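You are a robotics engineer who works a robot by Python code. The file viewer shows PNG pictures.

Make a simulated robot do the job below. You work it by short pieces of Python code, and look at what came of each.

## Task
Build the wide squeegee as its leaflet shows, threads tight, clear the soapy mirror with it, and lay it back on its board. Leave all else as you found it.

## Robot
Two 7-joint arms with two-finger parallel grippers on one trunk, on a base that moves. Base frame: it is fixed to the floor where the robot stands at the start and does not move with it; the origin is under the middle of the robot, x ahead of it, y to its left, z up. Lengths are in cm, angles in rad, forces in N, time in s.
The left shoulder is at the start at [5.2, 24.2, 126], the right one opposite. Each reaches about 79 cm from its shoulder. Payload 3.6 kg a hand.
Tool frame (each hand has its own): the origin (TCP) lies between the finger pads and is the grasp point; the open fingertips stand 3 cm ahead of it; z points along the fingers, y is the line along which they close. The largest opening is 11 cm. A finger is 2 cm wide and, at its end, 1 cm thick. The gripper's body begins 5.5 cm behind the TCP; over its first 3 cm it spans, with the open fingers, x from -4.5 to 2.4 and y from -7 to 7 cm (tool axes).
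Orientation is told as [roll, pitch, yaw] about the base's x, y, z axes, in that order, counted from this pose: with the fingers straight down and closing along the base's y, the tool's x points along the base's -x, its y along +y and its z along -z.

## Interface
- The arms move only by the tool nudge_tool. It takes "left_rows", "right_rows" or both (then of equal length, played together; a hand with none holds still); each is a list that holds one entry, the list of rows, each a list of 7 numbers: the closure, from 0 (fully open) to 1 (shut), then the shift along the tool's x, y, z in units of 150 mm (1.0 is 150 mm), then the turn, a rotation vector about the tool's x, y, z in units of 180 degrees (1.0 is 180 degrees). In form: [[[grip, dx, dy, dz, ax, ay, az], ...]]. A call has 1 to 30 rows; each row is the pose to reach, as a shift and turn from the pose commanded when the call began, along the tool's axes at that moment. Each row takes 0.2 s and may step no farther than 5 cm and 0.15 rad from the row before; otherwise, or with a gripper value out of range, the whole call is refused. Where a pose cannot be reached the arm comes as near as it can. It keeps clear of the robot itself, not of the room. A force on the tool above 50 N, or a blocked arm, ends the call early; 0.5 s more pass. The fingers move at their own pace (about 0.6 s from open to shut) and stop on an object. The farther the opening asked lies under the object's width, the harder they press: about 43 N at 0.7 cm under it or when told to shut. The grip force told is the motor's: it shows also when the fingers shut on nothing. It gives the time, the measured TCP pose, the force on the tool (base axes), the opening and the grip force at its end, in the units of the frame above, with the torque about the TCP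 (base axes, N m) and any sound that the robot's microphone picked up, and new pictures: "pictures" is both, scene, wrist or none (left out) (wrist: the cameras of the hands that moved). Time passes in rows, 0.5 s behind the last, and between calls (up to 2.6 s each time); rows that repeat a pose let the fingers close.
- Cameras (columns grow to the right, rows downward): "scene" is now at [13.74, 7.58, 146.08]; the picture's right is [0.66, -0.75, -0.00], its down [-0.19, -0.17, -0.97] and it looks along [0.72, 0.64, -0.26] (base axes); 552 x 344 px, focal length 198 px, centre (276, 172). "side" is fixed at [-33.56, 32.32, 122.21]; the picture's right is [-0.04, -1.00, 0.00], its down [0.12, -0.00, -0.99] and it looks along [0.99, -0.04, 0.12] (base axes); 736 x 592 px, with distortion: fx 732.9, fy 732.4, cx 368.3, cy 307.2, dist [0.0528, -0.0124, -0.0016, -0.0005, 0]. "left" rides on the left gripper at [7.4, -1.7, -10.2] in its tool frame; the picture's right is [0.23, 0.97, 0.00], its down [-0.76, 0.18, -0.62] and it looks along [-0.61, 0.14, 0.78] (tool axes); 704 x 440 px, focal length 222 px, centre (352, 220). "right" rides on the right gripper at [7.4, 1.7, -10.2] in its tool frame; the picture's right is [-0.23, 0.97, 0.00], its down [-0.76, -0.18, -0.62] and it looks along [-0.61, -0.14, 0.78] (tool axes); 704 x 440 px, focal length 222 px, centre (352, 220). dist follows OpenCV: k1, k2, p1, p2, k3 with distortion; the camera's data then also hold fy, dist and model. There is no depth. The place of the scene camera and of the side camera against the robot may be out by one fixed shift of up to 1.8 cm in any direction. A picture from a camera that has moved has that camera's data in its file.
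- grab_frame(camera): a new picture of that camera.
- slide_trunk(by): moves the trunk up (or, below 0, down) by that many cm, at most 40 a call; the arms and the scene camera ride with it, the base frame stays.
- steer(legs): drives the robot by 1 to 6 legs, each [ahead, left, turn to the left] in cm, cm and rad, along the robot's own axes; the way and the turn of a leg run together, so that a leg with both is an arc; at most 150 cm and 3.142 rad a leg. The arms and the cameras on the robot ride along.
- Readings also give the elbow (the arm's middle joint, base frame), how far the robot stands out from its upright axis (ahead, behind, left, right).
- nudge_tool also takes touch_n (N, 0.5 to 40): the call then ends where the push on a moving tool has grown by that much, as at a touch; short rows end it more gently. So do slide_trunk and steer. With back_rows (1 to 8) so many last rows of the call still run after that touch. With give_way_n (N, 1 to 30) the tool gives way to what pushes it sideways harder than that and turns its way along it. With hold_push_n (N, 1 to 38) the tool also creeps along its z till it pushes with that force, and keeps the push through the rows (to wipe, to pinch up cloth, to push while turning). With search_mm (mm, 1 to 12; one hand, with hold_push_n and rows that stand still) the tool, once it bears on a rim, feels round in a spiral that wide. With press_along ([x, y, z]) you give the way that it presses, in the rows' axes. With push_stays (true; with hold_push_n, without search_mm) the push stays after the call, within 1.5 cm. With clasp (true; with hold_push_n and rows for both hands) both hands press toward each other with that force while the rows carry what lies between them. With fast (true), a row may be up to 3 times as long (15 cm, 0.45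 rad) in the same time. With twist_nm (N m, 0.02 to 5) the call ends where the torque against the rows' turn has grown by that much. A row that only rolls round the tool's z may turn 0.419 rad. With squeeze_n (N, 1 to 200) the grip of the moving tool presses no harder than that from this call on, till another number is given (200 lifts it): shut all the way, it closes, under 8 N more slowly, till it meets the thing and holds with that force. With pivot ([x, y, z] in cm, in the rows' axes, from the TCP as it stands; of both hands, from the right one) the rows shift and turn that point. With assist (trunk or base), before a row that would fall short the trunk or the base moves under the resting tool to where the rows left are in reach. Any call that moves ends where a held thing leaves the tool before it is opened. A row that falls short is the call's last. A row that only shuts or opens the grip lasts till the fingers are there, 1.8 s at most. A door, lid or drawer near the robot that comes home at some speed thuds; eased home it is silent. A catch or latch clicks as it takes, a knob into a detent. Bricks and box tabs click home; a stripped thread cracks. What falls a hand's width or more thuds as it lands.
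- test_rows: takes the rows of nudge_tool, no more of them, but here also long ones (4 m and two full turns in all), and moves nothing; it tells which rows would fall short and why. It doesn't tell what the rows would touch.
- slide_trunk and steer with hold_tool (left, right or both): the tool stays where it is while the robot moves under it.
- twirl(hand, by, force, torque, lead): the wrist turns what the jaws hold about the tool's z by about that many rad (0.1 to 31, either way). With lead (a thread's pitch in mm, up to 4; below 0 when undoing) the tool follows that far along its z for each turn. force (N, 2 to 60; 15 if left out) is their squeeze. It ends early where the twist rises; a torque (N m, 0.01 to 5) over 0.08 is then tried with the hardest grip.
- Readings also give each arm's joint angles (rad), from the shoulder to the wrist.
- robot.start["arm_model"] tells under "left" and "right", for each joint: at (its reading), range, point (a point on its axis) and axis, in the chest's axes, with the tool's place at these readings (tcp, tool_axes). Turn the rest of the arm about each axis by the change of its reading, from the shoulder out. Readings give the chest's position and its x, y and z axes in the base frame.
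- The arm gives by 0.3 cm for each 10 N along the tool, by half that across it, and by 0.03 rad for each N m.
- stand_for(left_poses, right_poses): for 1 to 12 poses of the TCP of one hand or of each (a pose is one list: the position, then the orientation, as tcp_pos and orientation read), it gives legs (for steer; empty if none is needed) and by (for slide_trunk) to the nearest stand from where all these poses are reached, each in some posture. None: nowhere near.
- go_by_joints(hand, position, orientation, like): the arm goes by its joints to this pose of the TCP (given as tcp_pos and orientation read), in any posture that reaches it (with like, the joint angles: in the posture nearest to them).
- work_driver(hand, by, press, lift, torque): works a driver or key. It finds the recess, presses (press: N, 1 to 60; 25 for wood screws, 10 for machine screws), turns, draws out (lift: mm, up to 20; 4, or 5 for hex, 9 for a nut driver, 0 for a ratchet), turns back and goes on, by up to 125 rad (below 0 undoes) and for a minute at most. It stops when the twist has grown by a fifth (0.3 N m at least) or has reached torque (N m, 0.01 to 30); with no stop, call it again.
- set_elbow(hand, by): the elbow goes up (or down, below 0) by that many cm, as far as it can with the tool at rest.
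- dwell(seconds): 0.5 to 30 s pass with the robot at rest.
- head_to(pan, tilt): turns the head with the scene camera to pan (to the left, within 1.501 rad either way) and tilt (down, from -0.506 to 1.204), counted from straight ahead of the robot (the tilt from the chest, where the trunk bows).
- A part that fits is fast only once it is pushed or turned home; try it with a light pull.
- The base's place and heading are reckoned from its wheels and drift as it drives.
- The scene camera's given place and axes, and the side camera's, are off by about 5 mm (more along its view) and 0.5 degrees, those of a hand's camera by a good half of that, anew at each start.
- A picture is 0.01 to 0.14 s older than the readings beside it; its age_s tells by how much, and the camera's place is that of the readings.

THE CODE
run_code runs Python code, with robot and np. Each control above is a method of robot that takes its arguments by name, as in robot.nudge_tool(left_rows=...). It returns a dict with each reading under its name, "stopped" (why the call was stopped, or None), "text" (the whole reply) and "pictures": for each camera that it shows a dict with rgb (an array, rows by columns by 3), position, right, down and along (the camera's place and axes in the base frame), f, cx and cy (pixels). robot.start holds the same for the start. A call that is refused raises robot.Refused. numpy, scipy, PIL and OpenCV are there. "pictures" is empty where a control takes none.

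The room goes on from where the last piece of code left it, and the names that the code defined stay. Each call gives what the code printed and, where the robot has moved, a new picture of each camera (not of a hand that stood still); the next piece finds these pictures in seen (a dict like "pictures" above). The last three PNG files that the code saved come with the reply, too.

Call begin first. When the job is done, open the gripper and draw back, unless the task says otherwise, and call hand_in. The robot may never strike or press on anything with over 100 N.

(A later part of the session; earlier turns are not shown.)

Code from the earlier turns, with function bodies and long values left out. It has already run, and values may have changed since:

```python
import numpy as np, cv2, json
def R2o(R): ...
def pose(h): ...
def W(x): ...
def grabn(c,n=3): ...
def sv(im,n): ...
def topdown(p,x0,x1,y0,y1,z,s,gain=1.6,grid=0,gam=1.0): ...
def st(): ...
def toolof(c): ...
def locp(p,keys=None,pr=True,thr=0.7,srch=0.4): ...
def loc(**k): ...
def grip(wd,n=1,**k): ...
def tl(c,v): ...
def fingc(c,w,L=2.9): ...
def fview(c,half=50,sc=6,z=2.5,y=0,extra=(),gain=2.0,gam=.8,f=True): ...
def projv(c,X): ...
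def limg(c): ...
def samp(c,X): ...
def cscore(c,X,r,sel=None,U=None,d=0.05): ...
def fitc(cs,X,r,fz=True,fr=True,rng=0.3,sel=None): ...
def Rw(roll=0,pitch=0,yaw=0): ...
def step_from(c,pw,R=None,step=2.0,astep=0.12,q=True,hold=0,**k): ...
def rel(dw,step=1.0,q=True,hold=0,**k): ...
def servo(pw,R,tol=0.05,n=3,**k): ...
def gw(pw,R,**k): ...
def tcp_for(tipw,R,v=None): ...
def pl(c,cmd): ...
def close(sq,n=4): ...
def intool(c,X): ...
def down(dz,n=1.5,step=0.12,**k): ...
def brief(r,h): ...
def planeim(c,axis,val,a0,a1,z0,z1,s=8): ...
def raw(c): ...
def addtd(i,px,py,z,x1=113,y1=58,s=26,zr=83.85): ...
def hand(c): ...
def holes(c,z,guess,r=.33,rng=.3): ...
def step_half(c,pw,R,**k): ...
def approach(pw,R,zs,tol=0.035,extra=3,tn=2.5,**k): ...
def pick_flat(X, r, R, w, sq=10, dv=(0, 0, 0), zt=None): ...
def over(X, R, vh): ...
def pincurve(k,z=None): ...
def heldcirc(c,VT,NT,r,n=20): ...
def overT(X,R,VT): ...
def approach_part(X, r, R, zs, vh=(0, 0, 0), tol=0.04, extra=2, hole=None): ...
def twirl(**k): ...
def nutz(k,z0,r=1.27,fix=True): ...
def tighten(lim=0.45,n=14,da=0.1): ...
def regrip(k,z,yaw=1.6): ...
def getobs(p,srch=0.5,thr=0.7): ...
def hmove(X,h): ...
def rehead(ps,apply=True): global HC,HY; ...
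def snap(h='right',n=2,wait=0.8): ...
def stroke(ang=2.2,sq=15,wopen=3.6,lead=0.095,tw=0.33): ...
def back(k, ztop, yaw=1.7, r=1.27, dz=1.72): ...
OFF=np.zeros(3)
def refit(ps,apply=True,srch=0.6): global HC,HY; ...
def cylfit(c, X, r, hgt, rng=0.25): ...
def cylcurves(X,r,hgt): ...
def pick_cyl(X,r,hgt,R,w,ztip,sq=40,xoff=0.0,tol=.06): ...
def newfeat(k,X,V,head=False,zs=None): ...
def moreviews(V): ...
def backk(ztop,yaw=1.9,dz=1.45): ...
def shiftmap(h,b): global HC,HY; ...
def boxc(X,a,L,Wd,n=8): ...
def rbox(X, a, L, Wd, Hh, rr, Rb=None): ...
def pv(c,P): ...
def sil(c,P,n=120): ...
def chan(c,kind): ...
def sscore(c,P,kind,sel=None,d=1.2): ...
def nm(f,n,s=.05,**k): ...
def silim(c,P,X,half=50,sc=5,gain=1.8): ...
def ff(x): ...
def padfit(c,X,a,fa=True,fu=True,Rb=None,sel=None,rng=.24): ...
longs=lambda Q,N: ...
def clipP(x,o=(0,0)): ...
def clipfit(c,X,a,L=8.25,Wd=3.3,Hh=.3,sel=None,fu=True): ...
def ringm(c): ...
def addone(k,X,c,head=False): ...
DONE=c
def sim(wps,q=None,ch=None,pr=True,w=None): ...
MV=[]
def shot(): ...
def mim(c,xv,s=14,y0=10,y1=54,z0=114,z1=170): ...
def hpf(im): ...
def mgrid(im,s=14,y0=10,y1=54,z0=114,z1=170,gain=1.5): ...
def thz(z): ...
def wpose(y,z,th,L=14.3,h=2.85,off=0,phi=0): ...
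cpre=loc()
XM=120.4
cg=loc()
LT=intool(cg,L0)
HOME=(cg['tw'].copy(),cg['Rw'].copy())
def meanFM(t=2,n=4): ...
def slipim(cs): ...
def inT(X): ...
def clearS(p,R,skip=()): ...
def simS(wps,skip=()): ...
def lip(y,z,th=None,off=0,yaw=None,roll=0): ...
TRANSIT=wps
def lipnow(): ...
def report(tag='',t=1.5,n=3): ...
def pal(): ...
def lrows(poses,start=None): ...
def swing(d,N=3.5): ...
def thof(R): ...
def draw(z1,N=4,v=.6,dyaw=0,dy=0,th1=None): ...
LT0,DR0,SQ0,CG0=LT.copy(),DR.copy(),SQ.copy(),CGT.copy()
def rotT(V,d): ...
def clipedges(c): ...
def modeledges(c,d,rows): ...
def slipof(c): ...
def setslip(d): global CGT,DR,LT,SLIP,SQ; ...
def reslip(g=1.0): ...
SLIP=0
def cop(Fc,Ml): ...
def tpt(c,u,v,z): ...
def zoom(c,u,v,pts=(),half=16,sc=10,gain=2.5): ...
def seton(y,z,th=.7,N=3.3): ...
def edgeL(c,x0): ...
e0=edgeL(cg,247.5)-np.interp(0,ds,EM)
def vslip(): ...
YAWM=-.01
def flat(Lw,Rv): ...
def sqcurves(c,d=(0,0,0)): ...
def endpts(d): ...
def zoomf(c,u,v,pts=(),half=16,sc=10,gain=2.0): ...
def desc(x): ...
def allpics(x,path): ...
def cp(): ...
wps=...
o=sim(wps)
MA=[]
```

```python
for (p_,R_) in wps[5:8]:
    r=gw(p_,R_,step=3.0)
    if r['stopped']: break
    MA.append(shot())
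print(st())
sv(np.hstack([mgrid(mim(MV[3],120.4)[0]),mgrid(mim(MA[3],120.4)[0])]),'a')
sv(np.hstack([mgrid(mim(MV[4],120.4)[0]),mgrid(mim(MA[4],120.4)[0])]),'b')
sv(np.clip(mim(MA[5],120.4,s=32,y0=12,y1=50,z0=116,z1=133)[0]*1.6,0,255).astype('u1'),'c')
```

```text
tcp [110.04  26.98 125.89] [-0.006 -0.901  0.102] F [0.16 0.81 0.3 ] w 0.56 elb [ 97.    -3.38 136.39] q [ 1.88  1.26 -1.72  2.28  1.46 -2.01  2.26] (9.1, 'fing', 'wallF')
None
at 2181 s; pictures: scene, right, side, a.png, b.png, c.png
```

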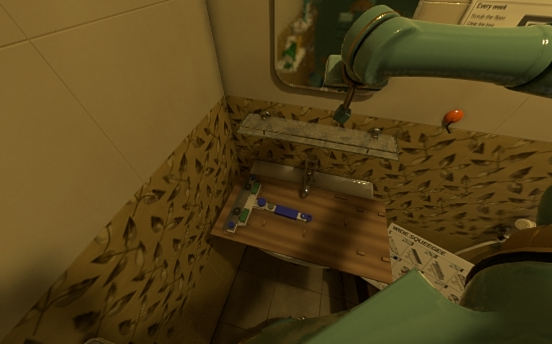

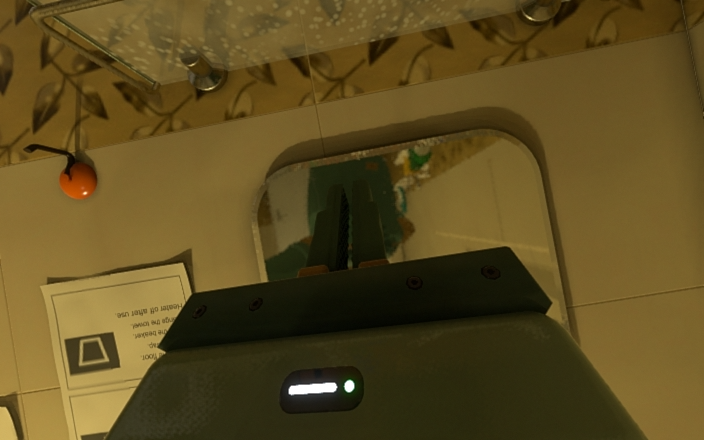

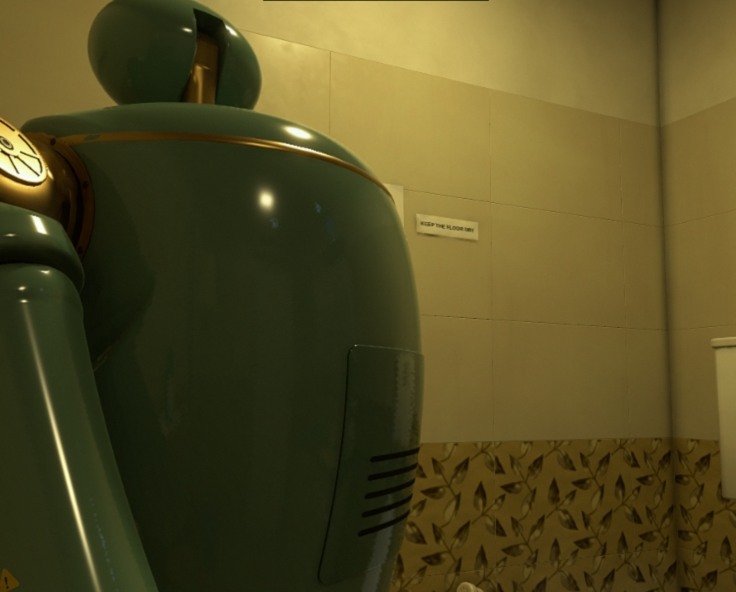

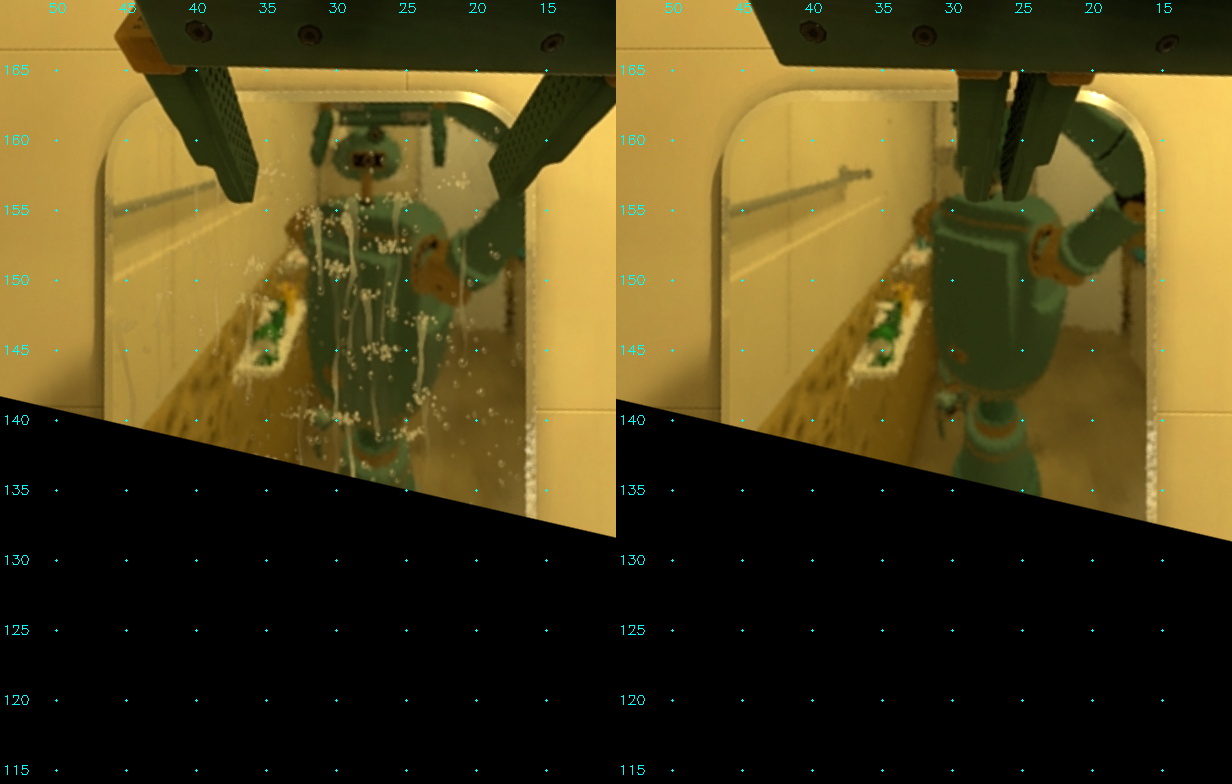

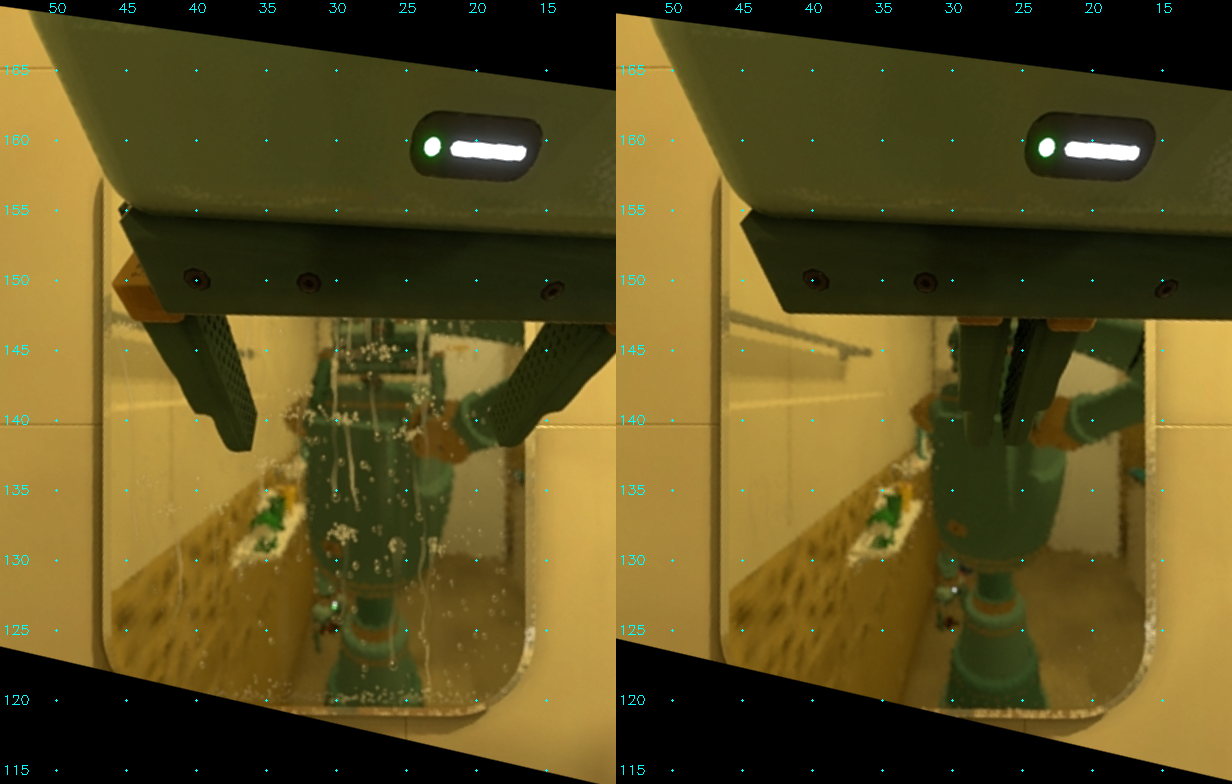

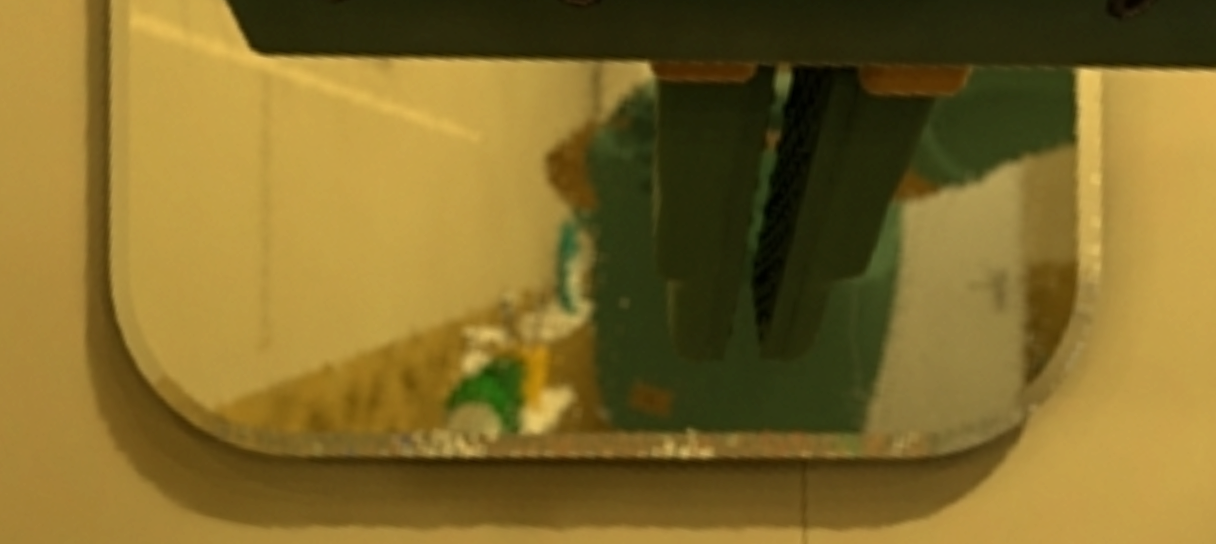

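```python
w2=[([113,23,129],Rw(0,-.9,.1)),([113,30,129],Rw(0,-.9,.1)),([113,37,129],Rw(0,-.9,.1)),([113,42,129],Rw(0,-.9,.1))]
o=sim(w2)
MB=[]
if min(x[0][0] for x in o)>2.5 and max(x[1] for x in o)<0.3 and min(x[2] for x in o)>0.05:
    for (p_,R_) in w2:
        r=gw(p_,R_,step=2.0)
        if r['stopped']: break
        c_=shot();c_['rgb']=grabn('right',8)['rgb'];MB.append(c_)
    f_=lambda c_:np.clip(255*(mim(c_,120.4,s=36,y0=14,y1=49,z0=118,z1=130)[0]*1.9/255)**.9,0,255).astype('u1')
    sv(np.vstack([f_(MB[0]),f_(MB[1])]),'a');sv(np.vstack([f_(MB[2]),f_(MB[3])]),'b')
```

```text
[113  23 129] clr (6.1, 'fing', 'wallF') err 0.00 mg 0.29 [ 1.93  1.39 -1.66  2.22  1.48 -1.91  2.01] elb [ 95.  -7. 136.]
[113  30 129] clr (6.1, 'fing', 'wallF') err 0.00 mg 0.41 [ 1.92  1.15 -1.68  2.1   1.51 -1.98  2.16] elb [ 98.  -0. 138.]
[113  37 129] clr (6.1, 'fing', 'wallF') err 0.00 mg 0.59 [ 1.9   0.92 -1.7   1.93  1.52 -1.99  2.23] elb [100.   7. 139.]
[113  42 129] clr (6.1, 'fing', 'wallF') err 0.00 mg 0.74 [ 1.87  0.76 -1.69  1.77  1.52 -1.98  2.24] elb [100.  12. 140.]
at 2189 s; pictures: scene, right, side, a.png, b.png
```

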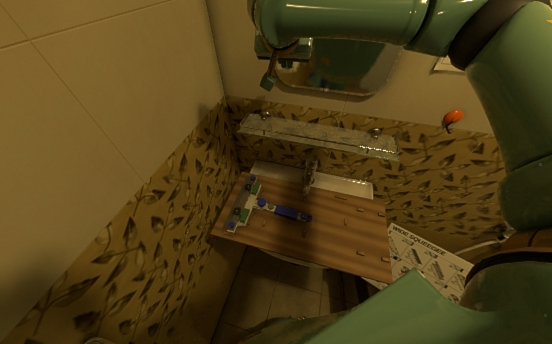

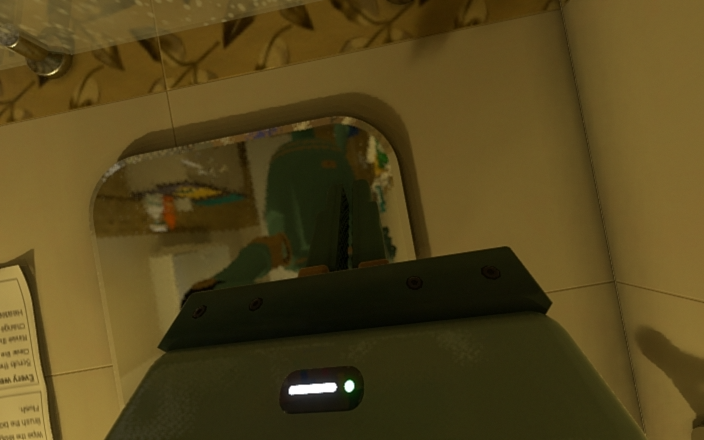

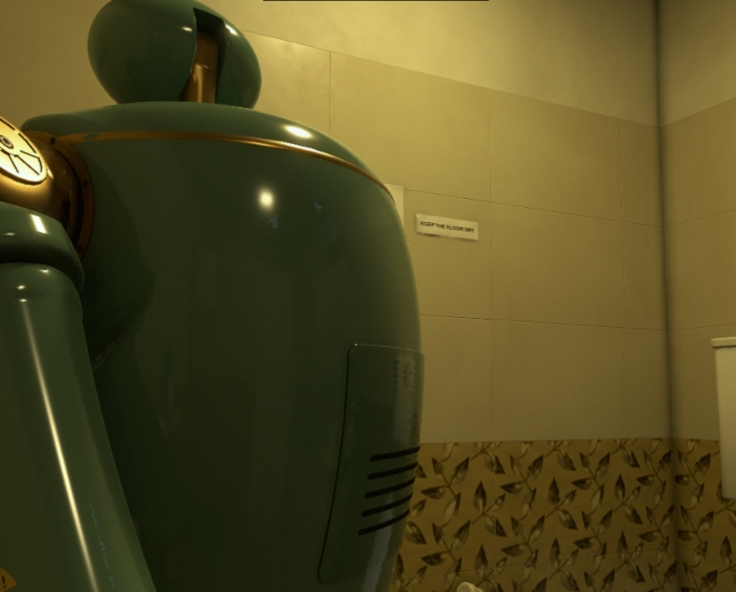

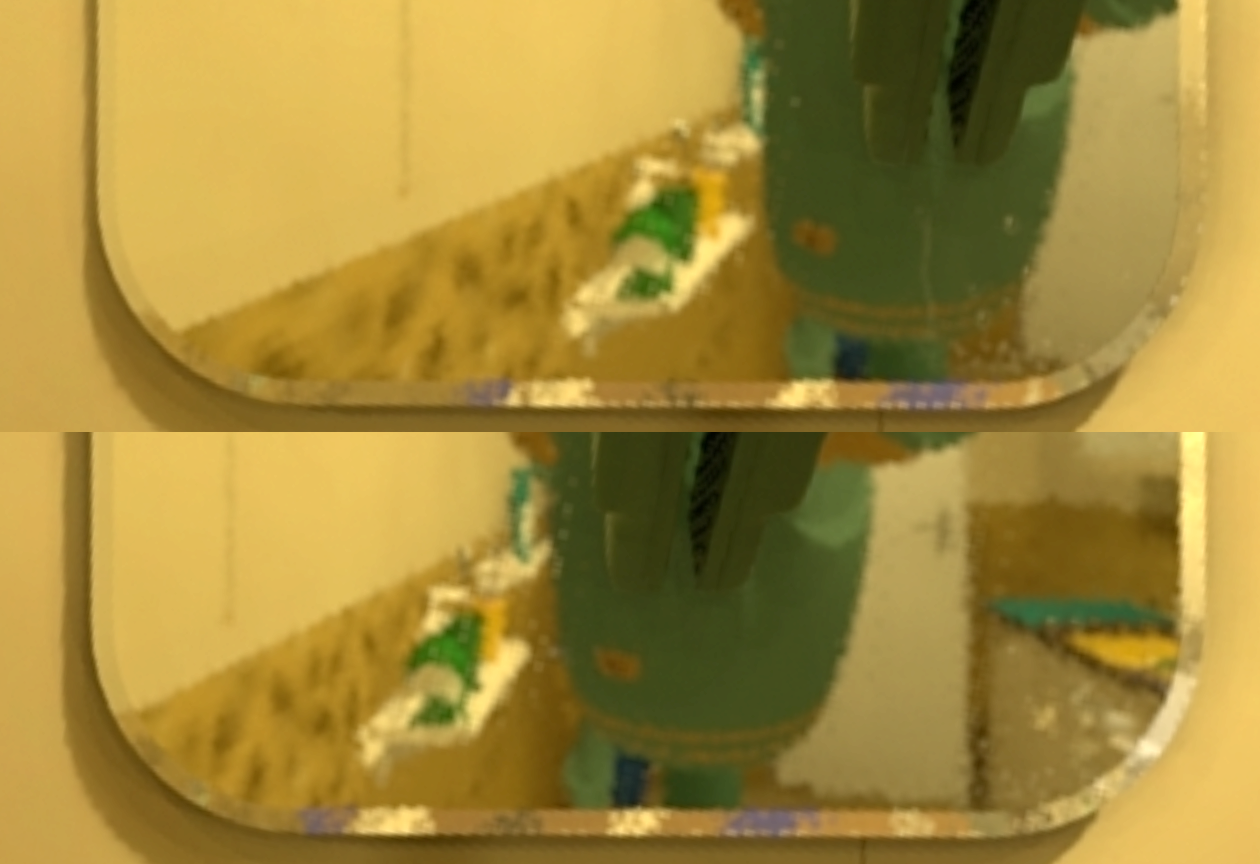

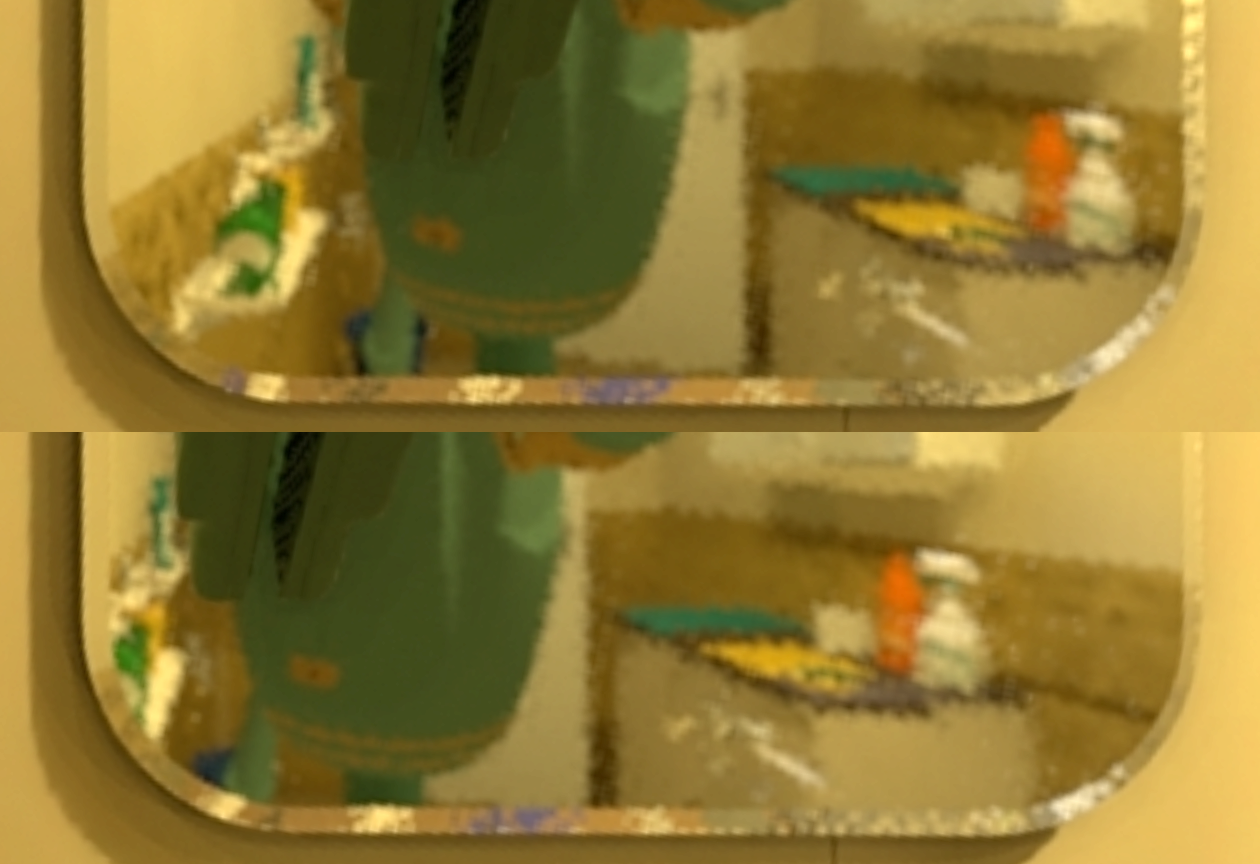

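```python
w3=[([113,44.5,138],Rw(0,-.9,.1)),([113,44.5,148],Rw(0,-.9,.1)),([112,44,157],Rw(0,-.9,.1)),([111,41,165],Rw(0,-.9,.1)),([112,30,166],Rw(0,-.9,.1)),([112,20,166],Rw(0,-.9,.1)),([113,19,157],Rw(0,-.9,.1)),([113,19,148],Rw(0,-.9,.1)),([113,19,138],Rw(0,-.9,.1)),([113,19,129],Rw(0,-.9,.1))]
o=sim(w3)
```

```text
[113.   44.5 138. ] clr (6.0, 'body', 'rail') err 0.00 mg 0.78 [ 2.    0.64 -1.61  1.57  1.68 -2.08  2.14] elb [ 98.  15. 144.]
[113.   44.5 148. ] clr (5.4, 'body', 'rail') err 0.00 mg 0.68 [ 2.14  0.53 -1.54  1.33  1.81 -2.18  1.99] elb [ 96.  17. 148.]
[112  44 157] clr (5.9, 'body', 'rail') err 0.00 mg 0.60 [ 2.27  0.39 -1.49  1.03  1.87 -2.26  1.83] elb [ 93.  19. 152.]
[111  41 165] clr (7.6, 'fing', 'wallF') err 0.01 mg 0.57 [ 2.4   0.26 -1.44  0.68  1.86 -2.29  1.6 ] elb [ 89.  21. 156.]
[112  30 166] clr (7.1, 'fing', 'wallF') err 0.00 mg 0.40 [ 2.49  0.58 -1.47  1.02  2.06 -2.46  1.7 ] elb [ 92.  11. 155.]
[112  20 166] clr (7.1, 'fing', 'wallF') err 0.00 mg 0.29 [ 2.6   0.81 -1.5   1.2   2.19 -2.58  1.71] elb [ 92.   3. 154.]
[113  19 157] clr (6.1, 'fing', 'wallF') err 0.00 mg 0.39 [ 2.5   1.07 -1.52  1.6   2.15 -2.47  1.81] elb [ 94.  -2. 148.]
[113  19 148] clr (6.1, 'fing', 'wallF') err 0.00 mg 0.55 [ 2.37  1.26 -1.55  1.9   2.02 -2.31  1.86] elb [ 95.  -5. 142.]
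[113  19 138] clr (6.1, 'fing', 'wallF') err 0.00 mg 0.37 [ 2.21  1.43 -1.63  2.14  1.76 -2.08  1.86] elb [ 94.  -8. 138.]
[113  19 129] clr (6.1, 'fing', 'wallF') err 0.00 mg 0.25 [ 2.05  1.53 -1.76  2.26  1.46 -1.85  1.89] elb [ 92. -10. 135.]
at 2189 s; pictures: none, as the robot has not moved
```

```python
MC=[]
for (p_,R_) in w3:
    r=gw(p_,R_,step=2.5)
    if r['stopped']: break
    c_=shot();c_['rgb']=grabn('right',6)['rgb'];MC.append(c_)
def tile(c_,yc,zc,hw=8,s=26,lo=15,hi=1): return np.clip(255*(mim(c_,120.4,s=s,y0=yc-hw,y1=yc+hw,z0=zc-lo,z1=zc+hi)[0]*2.1/255)**.9,0,255).astype('u1')
T_=[tile(c_,min(max(p_[1],22),41),p_[2]) for c_,(p_,_) in zip(MC,w3)]
sv(np.vstack([np.hstack(T_[0:2]),np.hstack(T_[2:4])]),'a')
sv(np.vstack([np.hstack(T_[4:7]),np.hstack(T_[7:10])]),'b')
print(st())
```

```text
tcp [112.86  18.89 129.04] [ 0.002 -0.902  0.1  ] F [ 0.11 -0.94  0.3 ] w 0.56 elb [ 92.27 -10.39 134.88] q [ 1.97  1.54 -1.66  2.27  1.46 -1.86  1.89] (6.2, 'fing', 'wallF')
None
at 2210 s; pictures: scene, right, side, a.png, b.png
```

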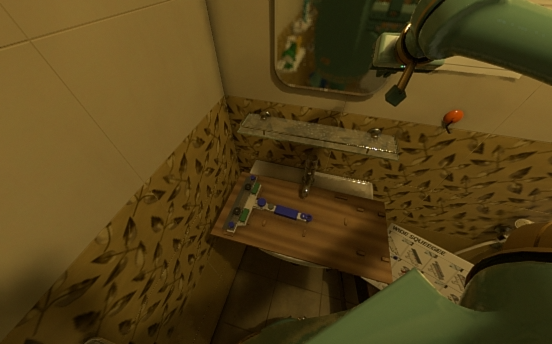

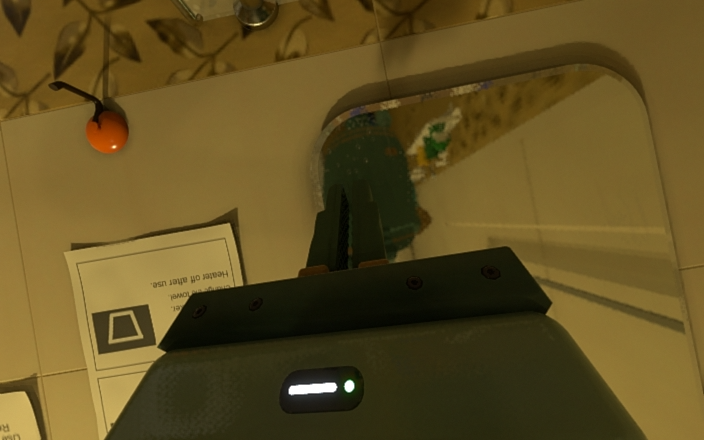

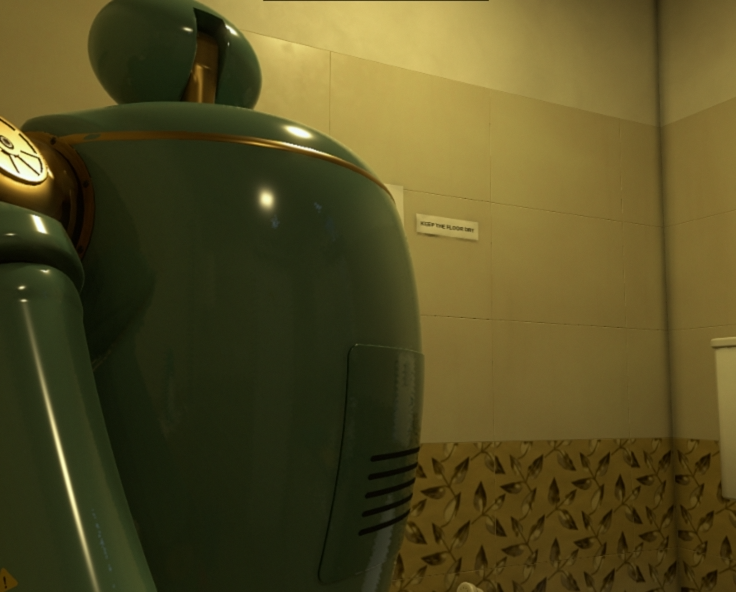

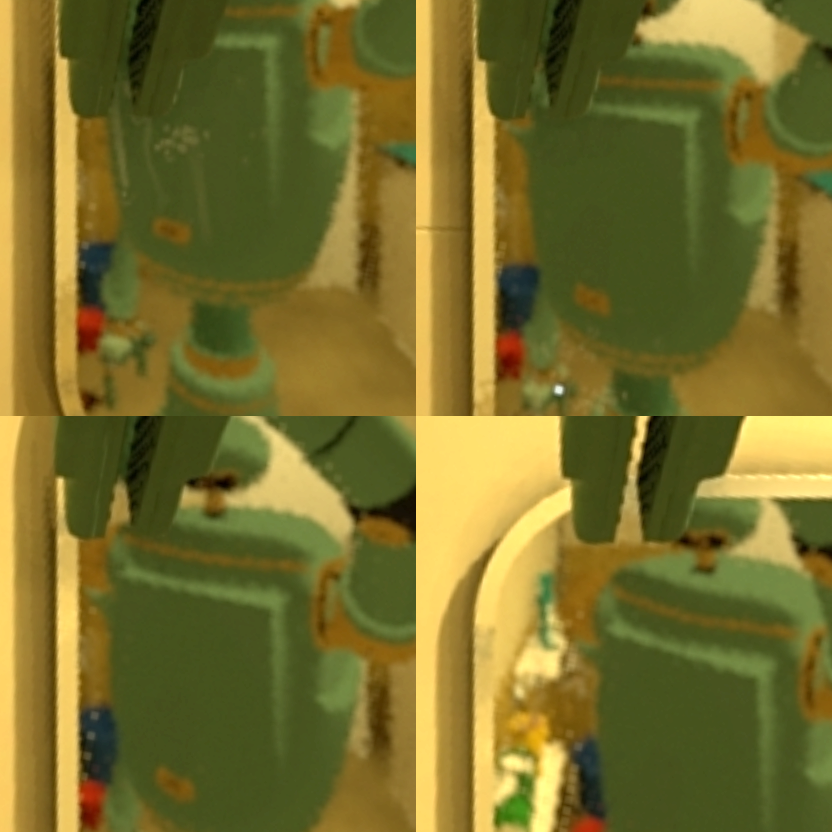

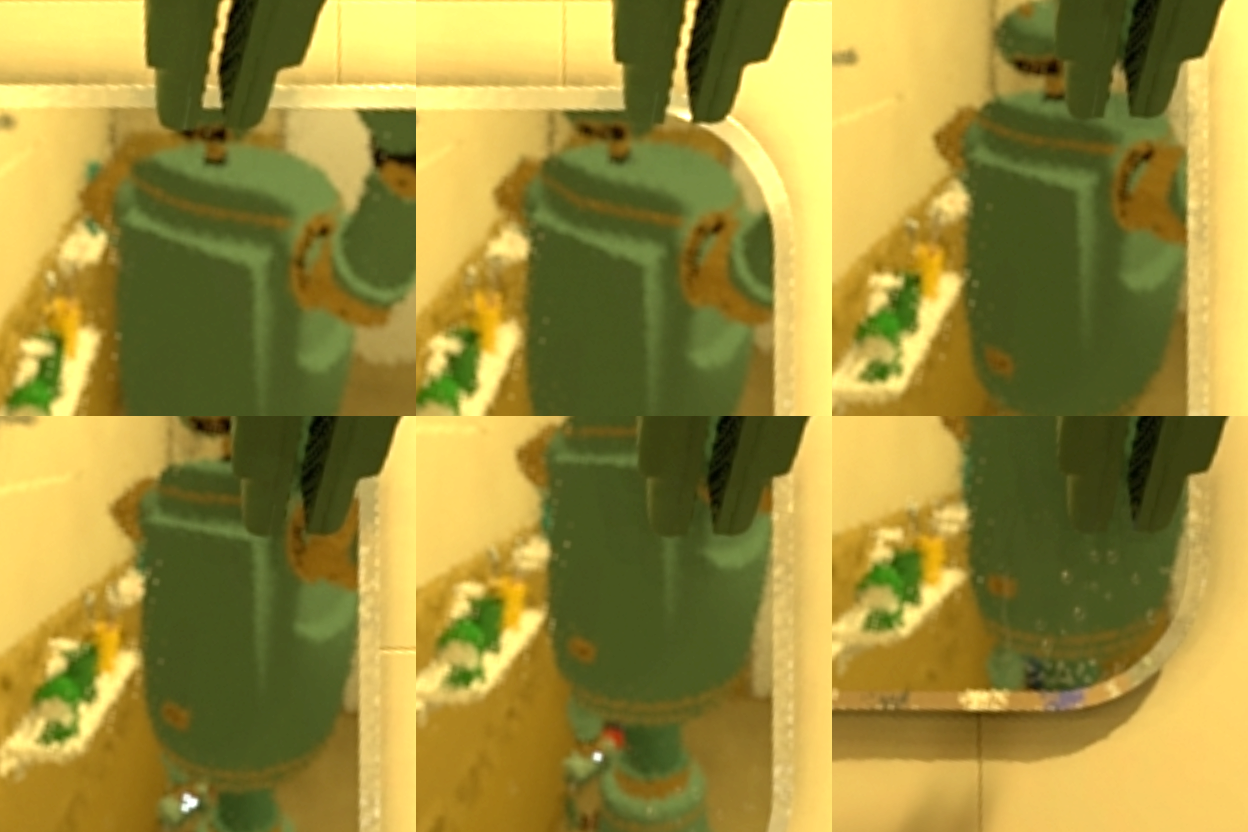

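```python
print([(np.round(a,1),R2o(b).round(2)) for a,b in TRANSIT])
print(YAWM,XM,SLIP,LT,LT0)
```

```text
[(array([95.5, 41.5, 92. ]), array([-0. ,  0. ,  1.5])), (array([ 93,  39, 104]), array([-0. ,  0. ,  1.5])), (array([ 93,  38, 119]), array([-0. ,  0. ,  1.5])), (array([ 95,  36, 123]), array([ 0. , -0.3,  0.6])), (array([102.1,  33.2, 135. ]), array([ 0.05, -0.82, -0.08])), (array([106. ,  35.2, 150.9]), array([ 0.07, -0.92, -0.09]))]
-0.01 120.4 -0.312 [-13.152   0.496  -1.455] [-13.578   0.496   2.749]
at 2210 s; pictures: none, as the robot has not moved
```

```python
PROF=[(162.5,.68),(152,.68),(140,.68),(130,.8),(125,.9),(121.5,.97),(119.5,.99)]
back=[([108,27,128],Rw(0,-.9,.1)),([103,40,117],Rw(0,-.6,.1)),([97,38,104],Rw(0,-.2,.2)),([97.68,41.86,97.5],Rw(0,0,1.195)),([98.06,42.69,92],HOME[1])]
o=sim(back)
qh=o[-1][3]
for d_ in (0,-0.3):
    setslip(d_)
    o1=sim(TRANSIT,q=qh,pr=False);print('slip',d_,'transit',[x[0] for x in o1],max(x[1] for x in o1))
    for y_ in (40,22):
        w_=[lip(y_,162.5,.68,off=3)]+[lip(y_,z_,t_) for z_,t_ in PROF]+[lip(y_,121,.99,off=4)]
        o2=sim(w_,q=o1[-1][3],pr=False)
        print(' y',y_)
        for x,(p_,R_) in zip(o2,w_): print('   ',p_.round(1),x[0],'err %.2f mg %.2f'%(x[1],x[2]),clearS(p_,R_,skip=('wallF','wallF2')))
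setslip(0)
```

```text
[108  27 128] clr (8.7, 'fing', 'wallF') err 0.00 mg 0.18 [ 1.97  1.24 -1.73  2.33  1.59 -2.1   2.33] elb [ 97.  -3. 138.]
[103  40 117] clr (9.4, 'fing', 'glass') err 0.00 mg 0.48 [ 1.76  0.78 -1.78  2.02  1.68 -1.96  2.52] elb [100.  11. 137.]
[ 97  38 104] clr (8.4, 'fing', 'glass') err 0.00 mg 0.53 [ 1.47  0.81 -1.76  1.98  1.64 -1.64  2.25] elb [100.  10. 130.]
[97.7 41.9 97.5] clr (4.1, 'body', 'glass') err 0.00 mg 0.89 [ 1.3   0.66 -1.68  1.61  1.75 -1.53  0.97] elb [ 99.  14. 125.]
[98.1 42.7 92. ] clr (7.2, 'wrist', 'glass') err 0.00 mg 0.89 [ 1.19  0.58 -1.67  1.44  1.65 -1.43  0.56] elb [ 98.  16. 122.]
slip 0 transit [(7.7, 'fing', 'board'), (8.1, 'body', 'glass'), (11.4, 'body', 'glass'), (14.6, 'upper', 'wallF'), (16.3, 'upper', 'wallF'), (13.2, 'fing', 'wallF')] 0.00333778455934383
 y 40
    [106.7  40.3 153.7] (9.1, 'body', 'rail') err 0.00 mg 0.48 (5.6, 'rail')
    [109.7  40.3 153.7] (9.1, 'body', 'rail') err 0.00 mg 0.54 (5.6, 'rail')
    [109.7  40.3 143.2] (9.0, 'body', 'rail') err 0.00 mg 0.64 (4.8, 'rail')
    [109.7  40.3 131.2] (9.4, 'body', 'rail') err 0.00 mg 0.47 (9.7, 'rail')
    [108.7  40.3 122.5] (9.9, 'fing', 'wallF') err 0.00 mg 0.43 (7.8, 'glass')
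    [108.   40.3 118.7] (8.7, 'fing', 'glass') err 0.00 mg 0.46 (6.0, 'glass')
    [107.6  40.4 116.1] (6.3, 'fing', 'glass') err 0.00 mg 0.50 (4.4, 'glass')
    [107.5  40.4 114.4] (4.7, 'fing', 'glass') err 0.00 mg 0.51 (3.0, 'glass')
    [103.5  40.4 115.9] (8.2, 'fing', 'glass') err 0.00 mg 0.35 (6.5, 'glass')
 y 22
    [106.7  22.3 153.7] (12.4, 'fing', 'wallF') err 0.00 mg 0.20 (23.0, 'rail')
    [109.7  22.3 153.7] (9.4, 'fing', 'wallF') err 0.00 mg 0.29 (23.0, 'rail')
    [109.7  22.3 143.2] (9.4, 'fing', 'wallF') err 0.00 mg 0.42 (21.5, 'glass')
    [109.7  22.3 131.2] (9.4, 'fing', 'wallF') err 0.00 mg 0.22 (11.4, 'glass')
    [108.7  22.3 122.5] (9.9, 'fing', 'wallF') err 0.00 mg 0.19 (7.8, 'glass')
    [108.   22.3 118.7] (8.7, 'fing', 'glass') err 0.00 mg 0.21 (6.0, 'glass')
    [107.6  22.4 116.1] (6.3, 'fing', 'glass') err 0.00 mg 0.23 (4.4, 'glass')
    [107.5  22.4 114.4] (4.7, 'fing', 'glass') err 0.00 mg 0.25 (3.0, 'glass')
    [103.5  22.4 115.9] (8.2, 'fing', 'glass') err 0.00 mg 0.10 (6.5, 'glass')
slip -0.3 transit [(7.7, 'fing', 'board'), (8.1, 'body', 'glass'), (11.4, 'body', 'glass'), (14.6, 'upper', 'wallF'), (16.3, 'upper', 'wallF'), (13.2, 'fing', 'wallF')] 0.00333778455934383
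 y 40
    [107.1  40.3 154.1] (9.7, 'body', 'rail') err 0.01 mg 0.36 (5.6, 'rail')
    [110.1  40.3 154.1] (9.0, 'fing', 'wallF') err 0.00 mg 0.45 (5.6, 'rail')
    [110.1  40.3 143.6] (9.0, 'fing', 'wallF') err 0.00 mg 0.61 (4.8, 'rail')
    [110.1  40.3 131.6] (9.0, 'fing', 'wallF') err 0.00 mg 0.70 (9.7, 'rail')
    [109.2  40.3 122.9] (9.4, 'body', 'wallF') err 0.00 mg 0.70 (7.8, 'glass')
    [108.6  40.3 119. ] (8.9, 'fing', 'glass') err 0.00 mg 0.74 (6.0, 'glass')
    [108.2  40.3 116.4] (6.4, 'fing', 'glass') err 0.00 mg 0.75 (4.4, 'glass')
    [108.1  40.3 114.6] (4.7, 'fing', 'glass') err 0.00 mg 0.75 (3.0, 'glass')
    [104.1  40.3 116.1] (8.0, 'fing', 'glass') err 0.00 mg 0.65 (6.5, 'glass')
 y 22
    [107.1  22.3 154.1] (12.0, 'fing', 'wallF') err 0.00 mg 0.17 (23.0, 'rail')
    [110.1  22.3 154.1] (9.0, 'fing', 'wallF') err 0.00 mg 0.26 (23.0, 'rail')
    [110.1  22.3 143.6] (9.0, 'fing', 'wallF') err 0.00 mg 0.40 (21.5, 'glass')
    [110.1  22.3 131.6] (9.0, 'fing', 'wallF') err 0.00 mg 0.43 (11.4, 'glass')
    [109.2  22.3 122.9] (9.4, 'body', 'wallF') err 0.00 mg 0.38 (7.8, 'glass')
    [108.6  22.3 119. ] (8.9, 'fing', 'glass') err 0.00 mg 0.41 (6.0, 'glass')
    [108.2  22.3 116.4] (6.4, 'fing', 'glass') err 0.00 mg 0.44 (4.4, 'glass')
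    [108.1  22.3 114.6] (4.7, 'fing', 'glass') err 0.00 mg 0.45 (3.0, 'glass')
    [104.1  22.3 116.1] (8.0, 'fing', 'glass') err 0.00 mg 0.30 (6.5, 'glass')
at 2210 s; pictures: none, as the robot has not moved
```

```python
for p_,R_ in back[:4]:
    r=gw(p_,R_,step=3.0)
    assert not r['stopped']
grip(5.0,4)
c=loc()
gw([98.06,42.69,92],HOME[1],step=2.0)
c=approach(HOME[0][:2],HOME[1],[90,88,86.8,86.35],tol=0.06,extra=1)
print(st())
```

```text
loc [97.45 41.9  97.3 ] [0.004 0.001 1.203] read [97.37 41.92 97.21] n 4 / 11 med 1.0
 z 89.84 err [0.145 0.067] [-0.002  0.003  0.003] n 1 F [-0.49  0.12  0.1 ]
 z 88.07 err [0.043 0.015] [-0.001 -0.005  0.002] n 1 F [-1.13  0.42  0.4 ]
 z 86.87 err [-0.026 -0.125] [-0.001 -0.005  0.002] n 1 F [-0.35 -0.28 -0.7 ]
 z 86.35 err [0.026 0.018] [-0.001  0.003 -0.007] n 1 F [-1.04  0.38  0.1 ]
tcp [98.05 42.62 86.33] [-0.004  0.001  1.512] F [-1.04  0.38  0.1 ] w 5.05 elb [ 96.13  17.04 119.37] q [ 1.1   0.51 -1.69  1.28  1.56 -1.3   0.46] (2.2, 'fing', 'board')
None
at 2228 s; pictures: scene, right, side
```

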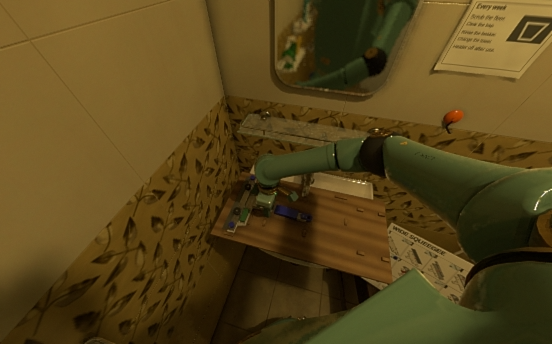

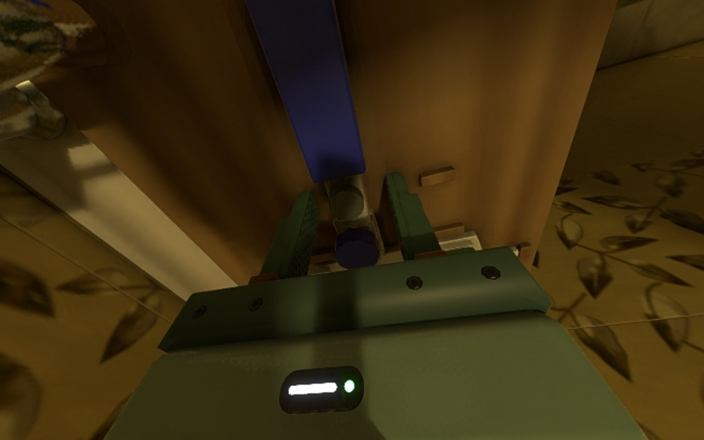

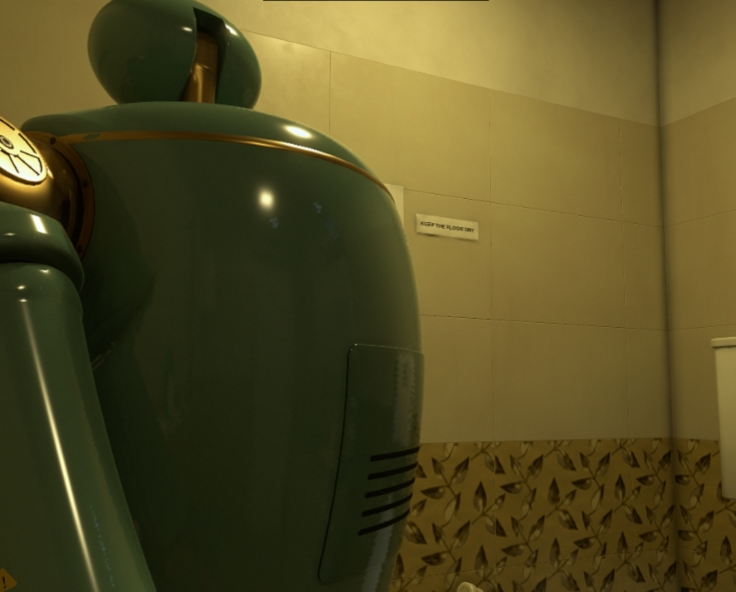

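```python
r=down(0.45,n=2.0,step=0.08)
print(meanFM(1,2),W(pose('right')[0]+OFF))
if meanFM(.5,1)[0][2]>0.8: rel([0,0,0.1],0.1)
print(meanFM(1,2),W(pose('right')[0]+OFF))
grip(3.4,3)
close(200,6)
print(meanFM(1,2))
cg2=loc()
sv(np.hstack([cv2.resize(np.clip(x_['rgb'][0:290,220:560]*2.2,0,255).astype('u1'),None,fx=2,fy=2,interpolation=cv2.INTER_CUBIC) for x_ in (cg,cg2)]),'a')
```

```text
right W [98.06 42.58 85.94] ori [-0.002  0.001  1.512] F [ 0.14 -0.4   1.8 ] M [-0.05  0.02  0.03] w 5.05 elb [ 96.  18. 119.] ["stopped in row 6 (right hand): the force on the tool changed by as much as was asked; the commanded pose now lies on the row's line, as far along as the tool got"]
(array([-0.72, -0.52,  1.3 ]), array([-0.017,  0.069,  0.035])) [98.06 42.58 85.94]
(array([ 0.12, -0.12,  0.12]), array([0.006, 0.025, 0.03 ])) [97.94 42.5  86.06]
closed w 2.29 ff 43.0 F [-0.65 -0.69 -0.2 ] None
(array([ 0.03, -0.04, -0.22]), array([ 0.003, -0.051, -0.025]))
loc [98.08 42.6  86.07] [-0.004  0.     1.511] read [97.97 42.51 86.06] n 1 / 2 med 1.95
at 2237 s; pictures: scene, right, side, a.png
```

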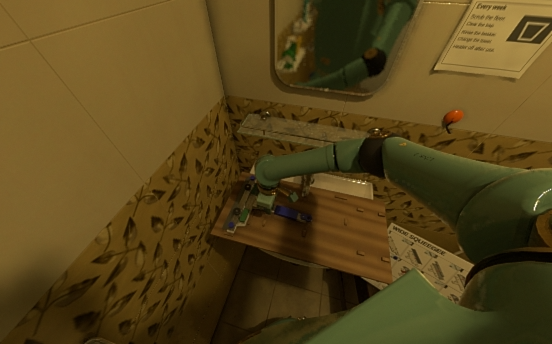

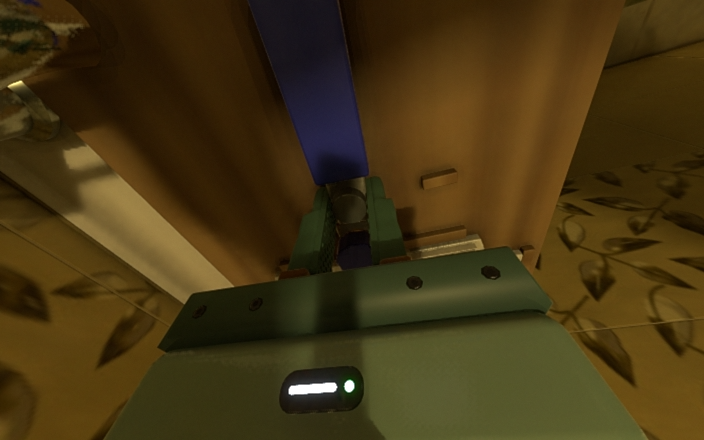

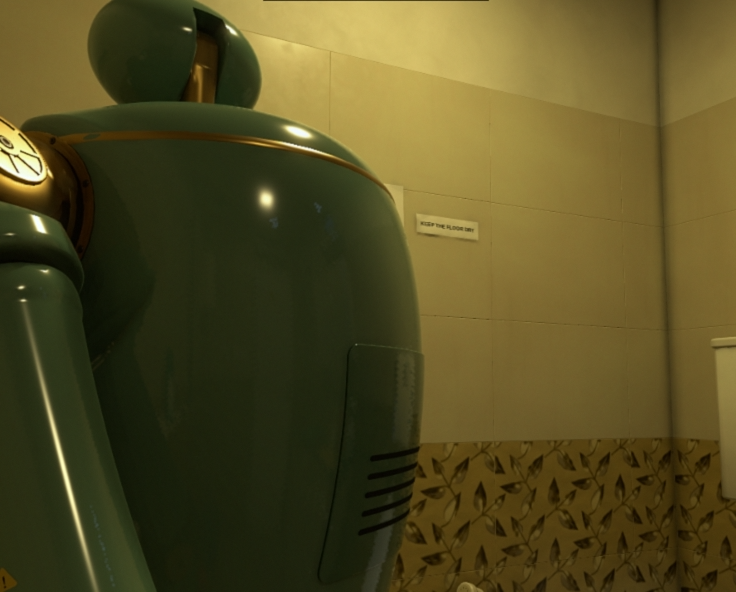

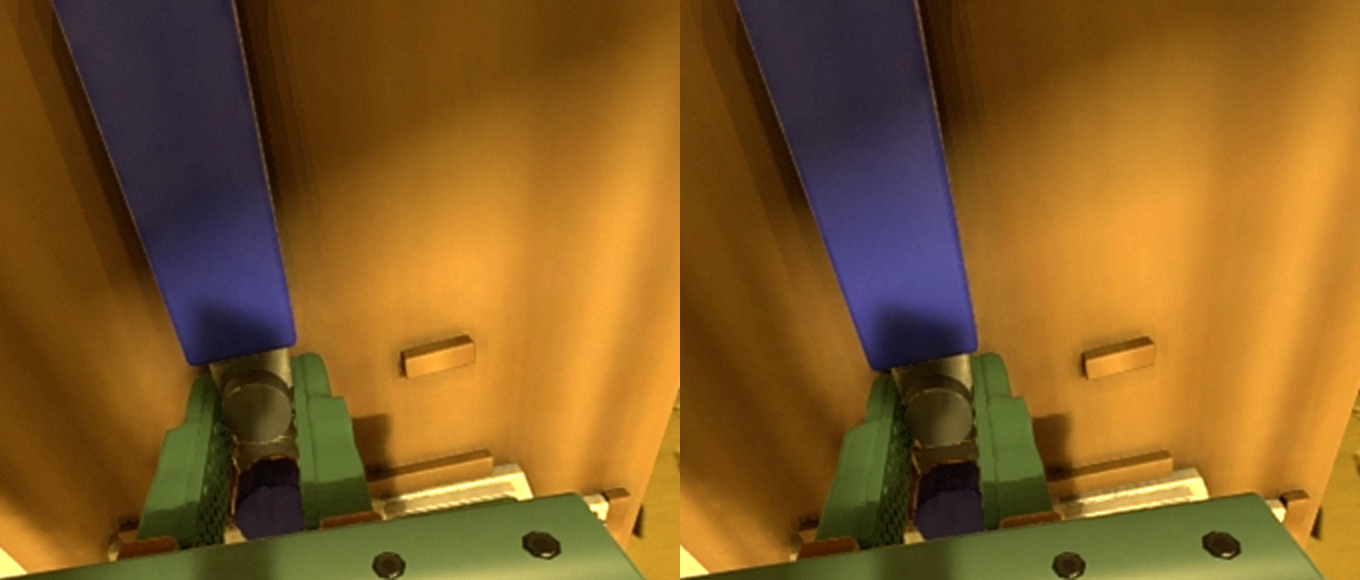

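```python
e0_old=e0;e0=edgeL(cg2,249.77-1)-249.769;print(e0_old,e0)
LT0=LT0+np.array([-0.12,0,0.07]);setslip(0)
HOME2=(cg2['tw'].copy(),cg2['Rw'].copy(),W(pose('right')[0]))
r=rel([0,0,1.2],0.15,touch_n=6);print(meanFM(1,2))
r=rel([0,0,2],0.7)
vslip()
simS(TRANSIT)
for p_,R_ in TRANSIT:
    r=gw(p_,R_,step=2.0)
    assert not r['stopped']
vslip();print(st());report('free')
```

```text
-0.5897701643098969 1.2327212687643225
(array([-0.24,  0.06, -3.05]), array([-0.178, -0.027,  0.   ]))
  vslip -0.075 th 0.086 [98.25 56.27 87.57] shelf (2.2, 'board')
  squeegee [95.5 41.5 92. ] (2.5, 'board')
  squeegee [ 93.  39. 104.] (4.6, 'glass')
  squeegee [ 93.  38. 119.] (4.4, 'glass')
  squeegee [ 95.  36. 123.] (7.2, 'wallF')
  squeegee [102.1  33.2 135. ] (6.2, 'wallF')
  squeegee [106.   35.2 150.9] (4.8, 'wallF')
right W [97.95 42.68 89.11] ori [-0.003  0.002  1.509] F [-0.32  0.26 -0.4 ] M [0.03 0.01 0.02] w 0.0 elb [ 97.  16. 121.] ['stopped in row 2 (right hand): the held thing left the tool; the commanded pose is now the measured one']
Traceback (most recent call last):
  File "code221", line 10, in <module>
    assert not r['stopped']
           ^^^^^^^^^^^^^^^^
AssertionError
at 2242 s; pictures: scene, right, side
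```

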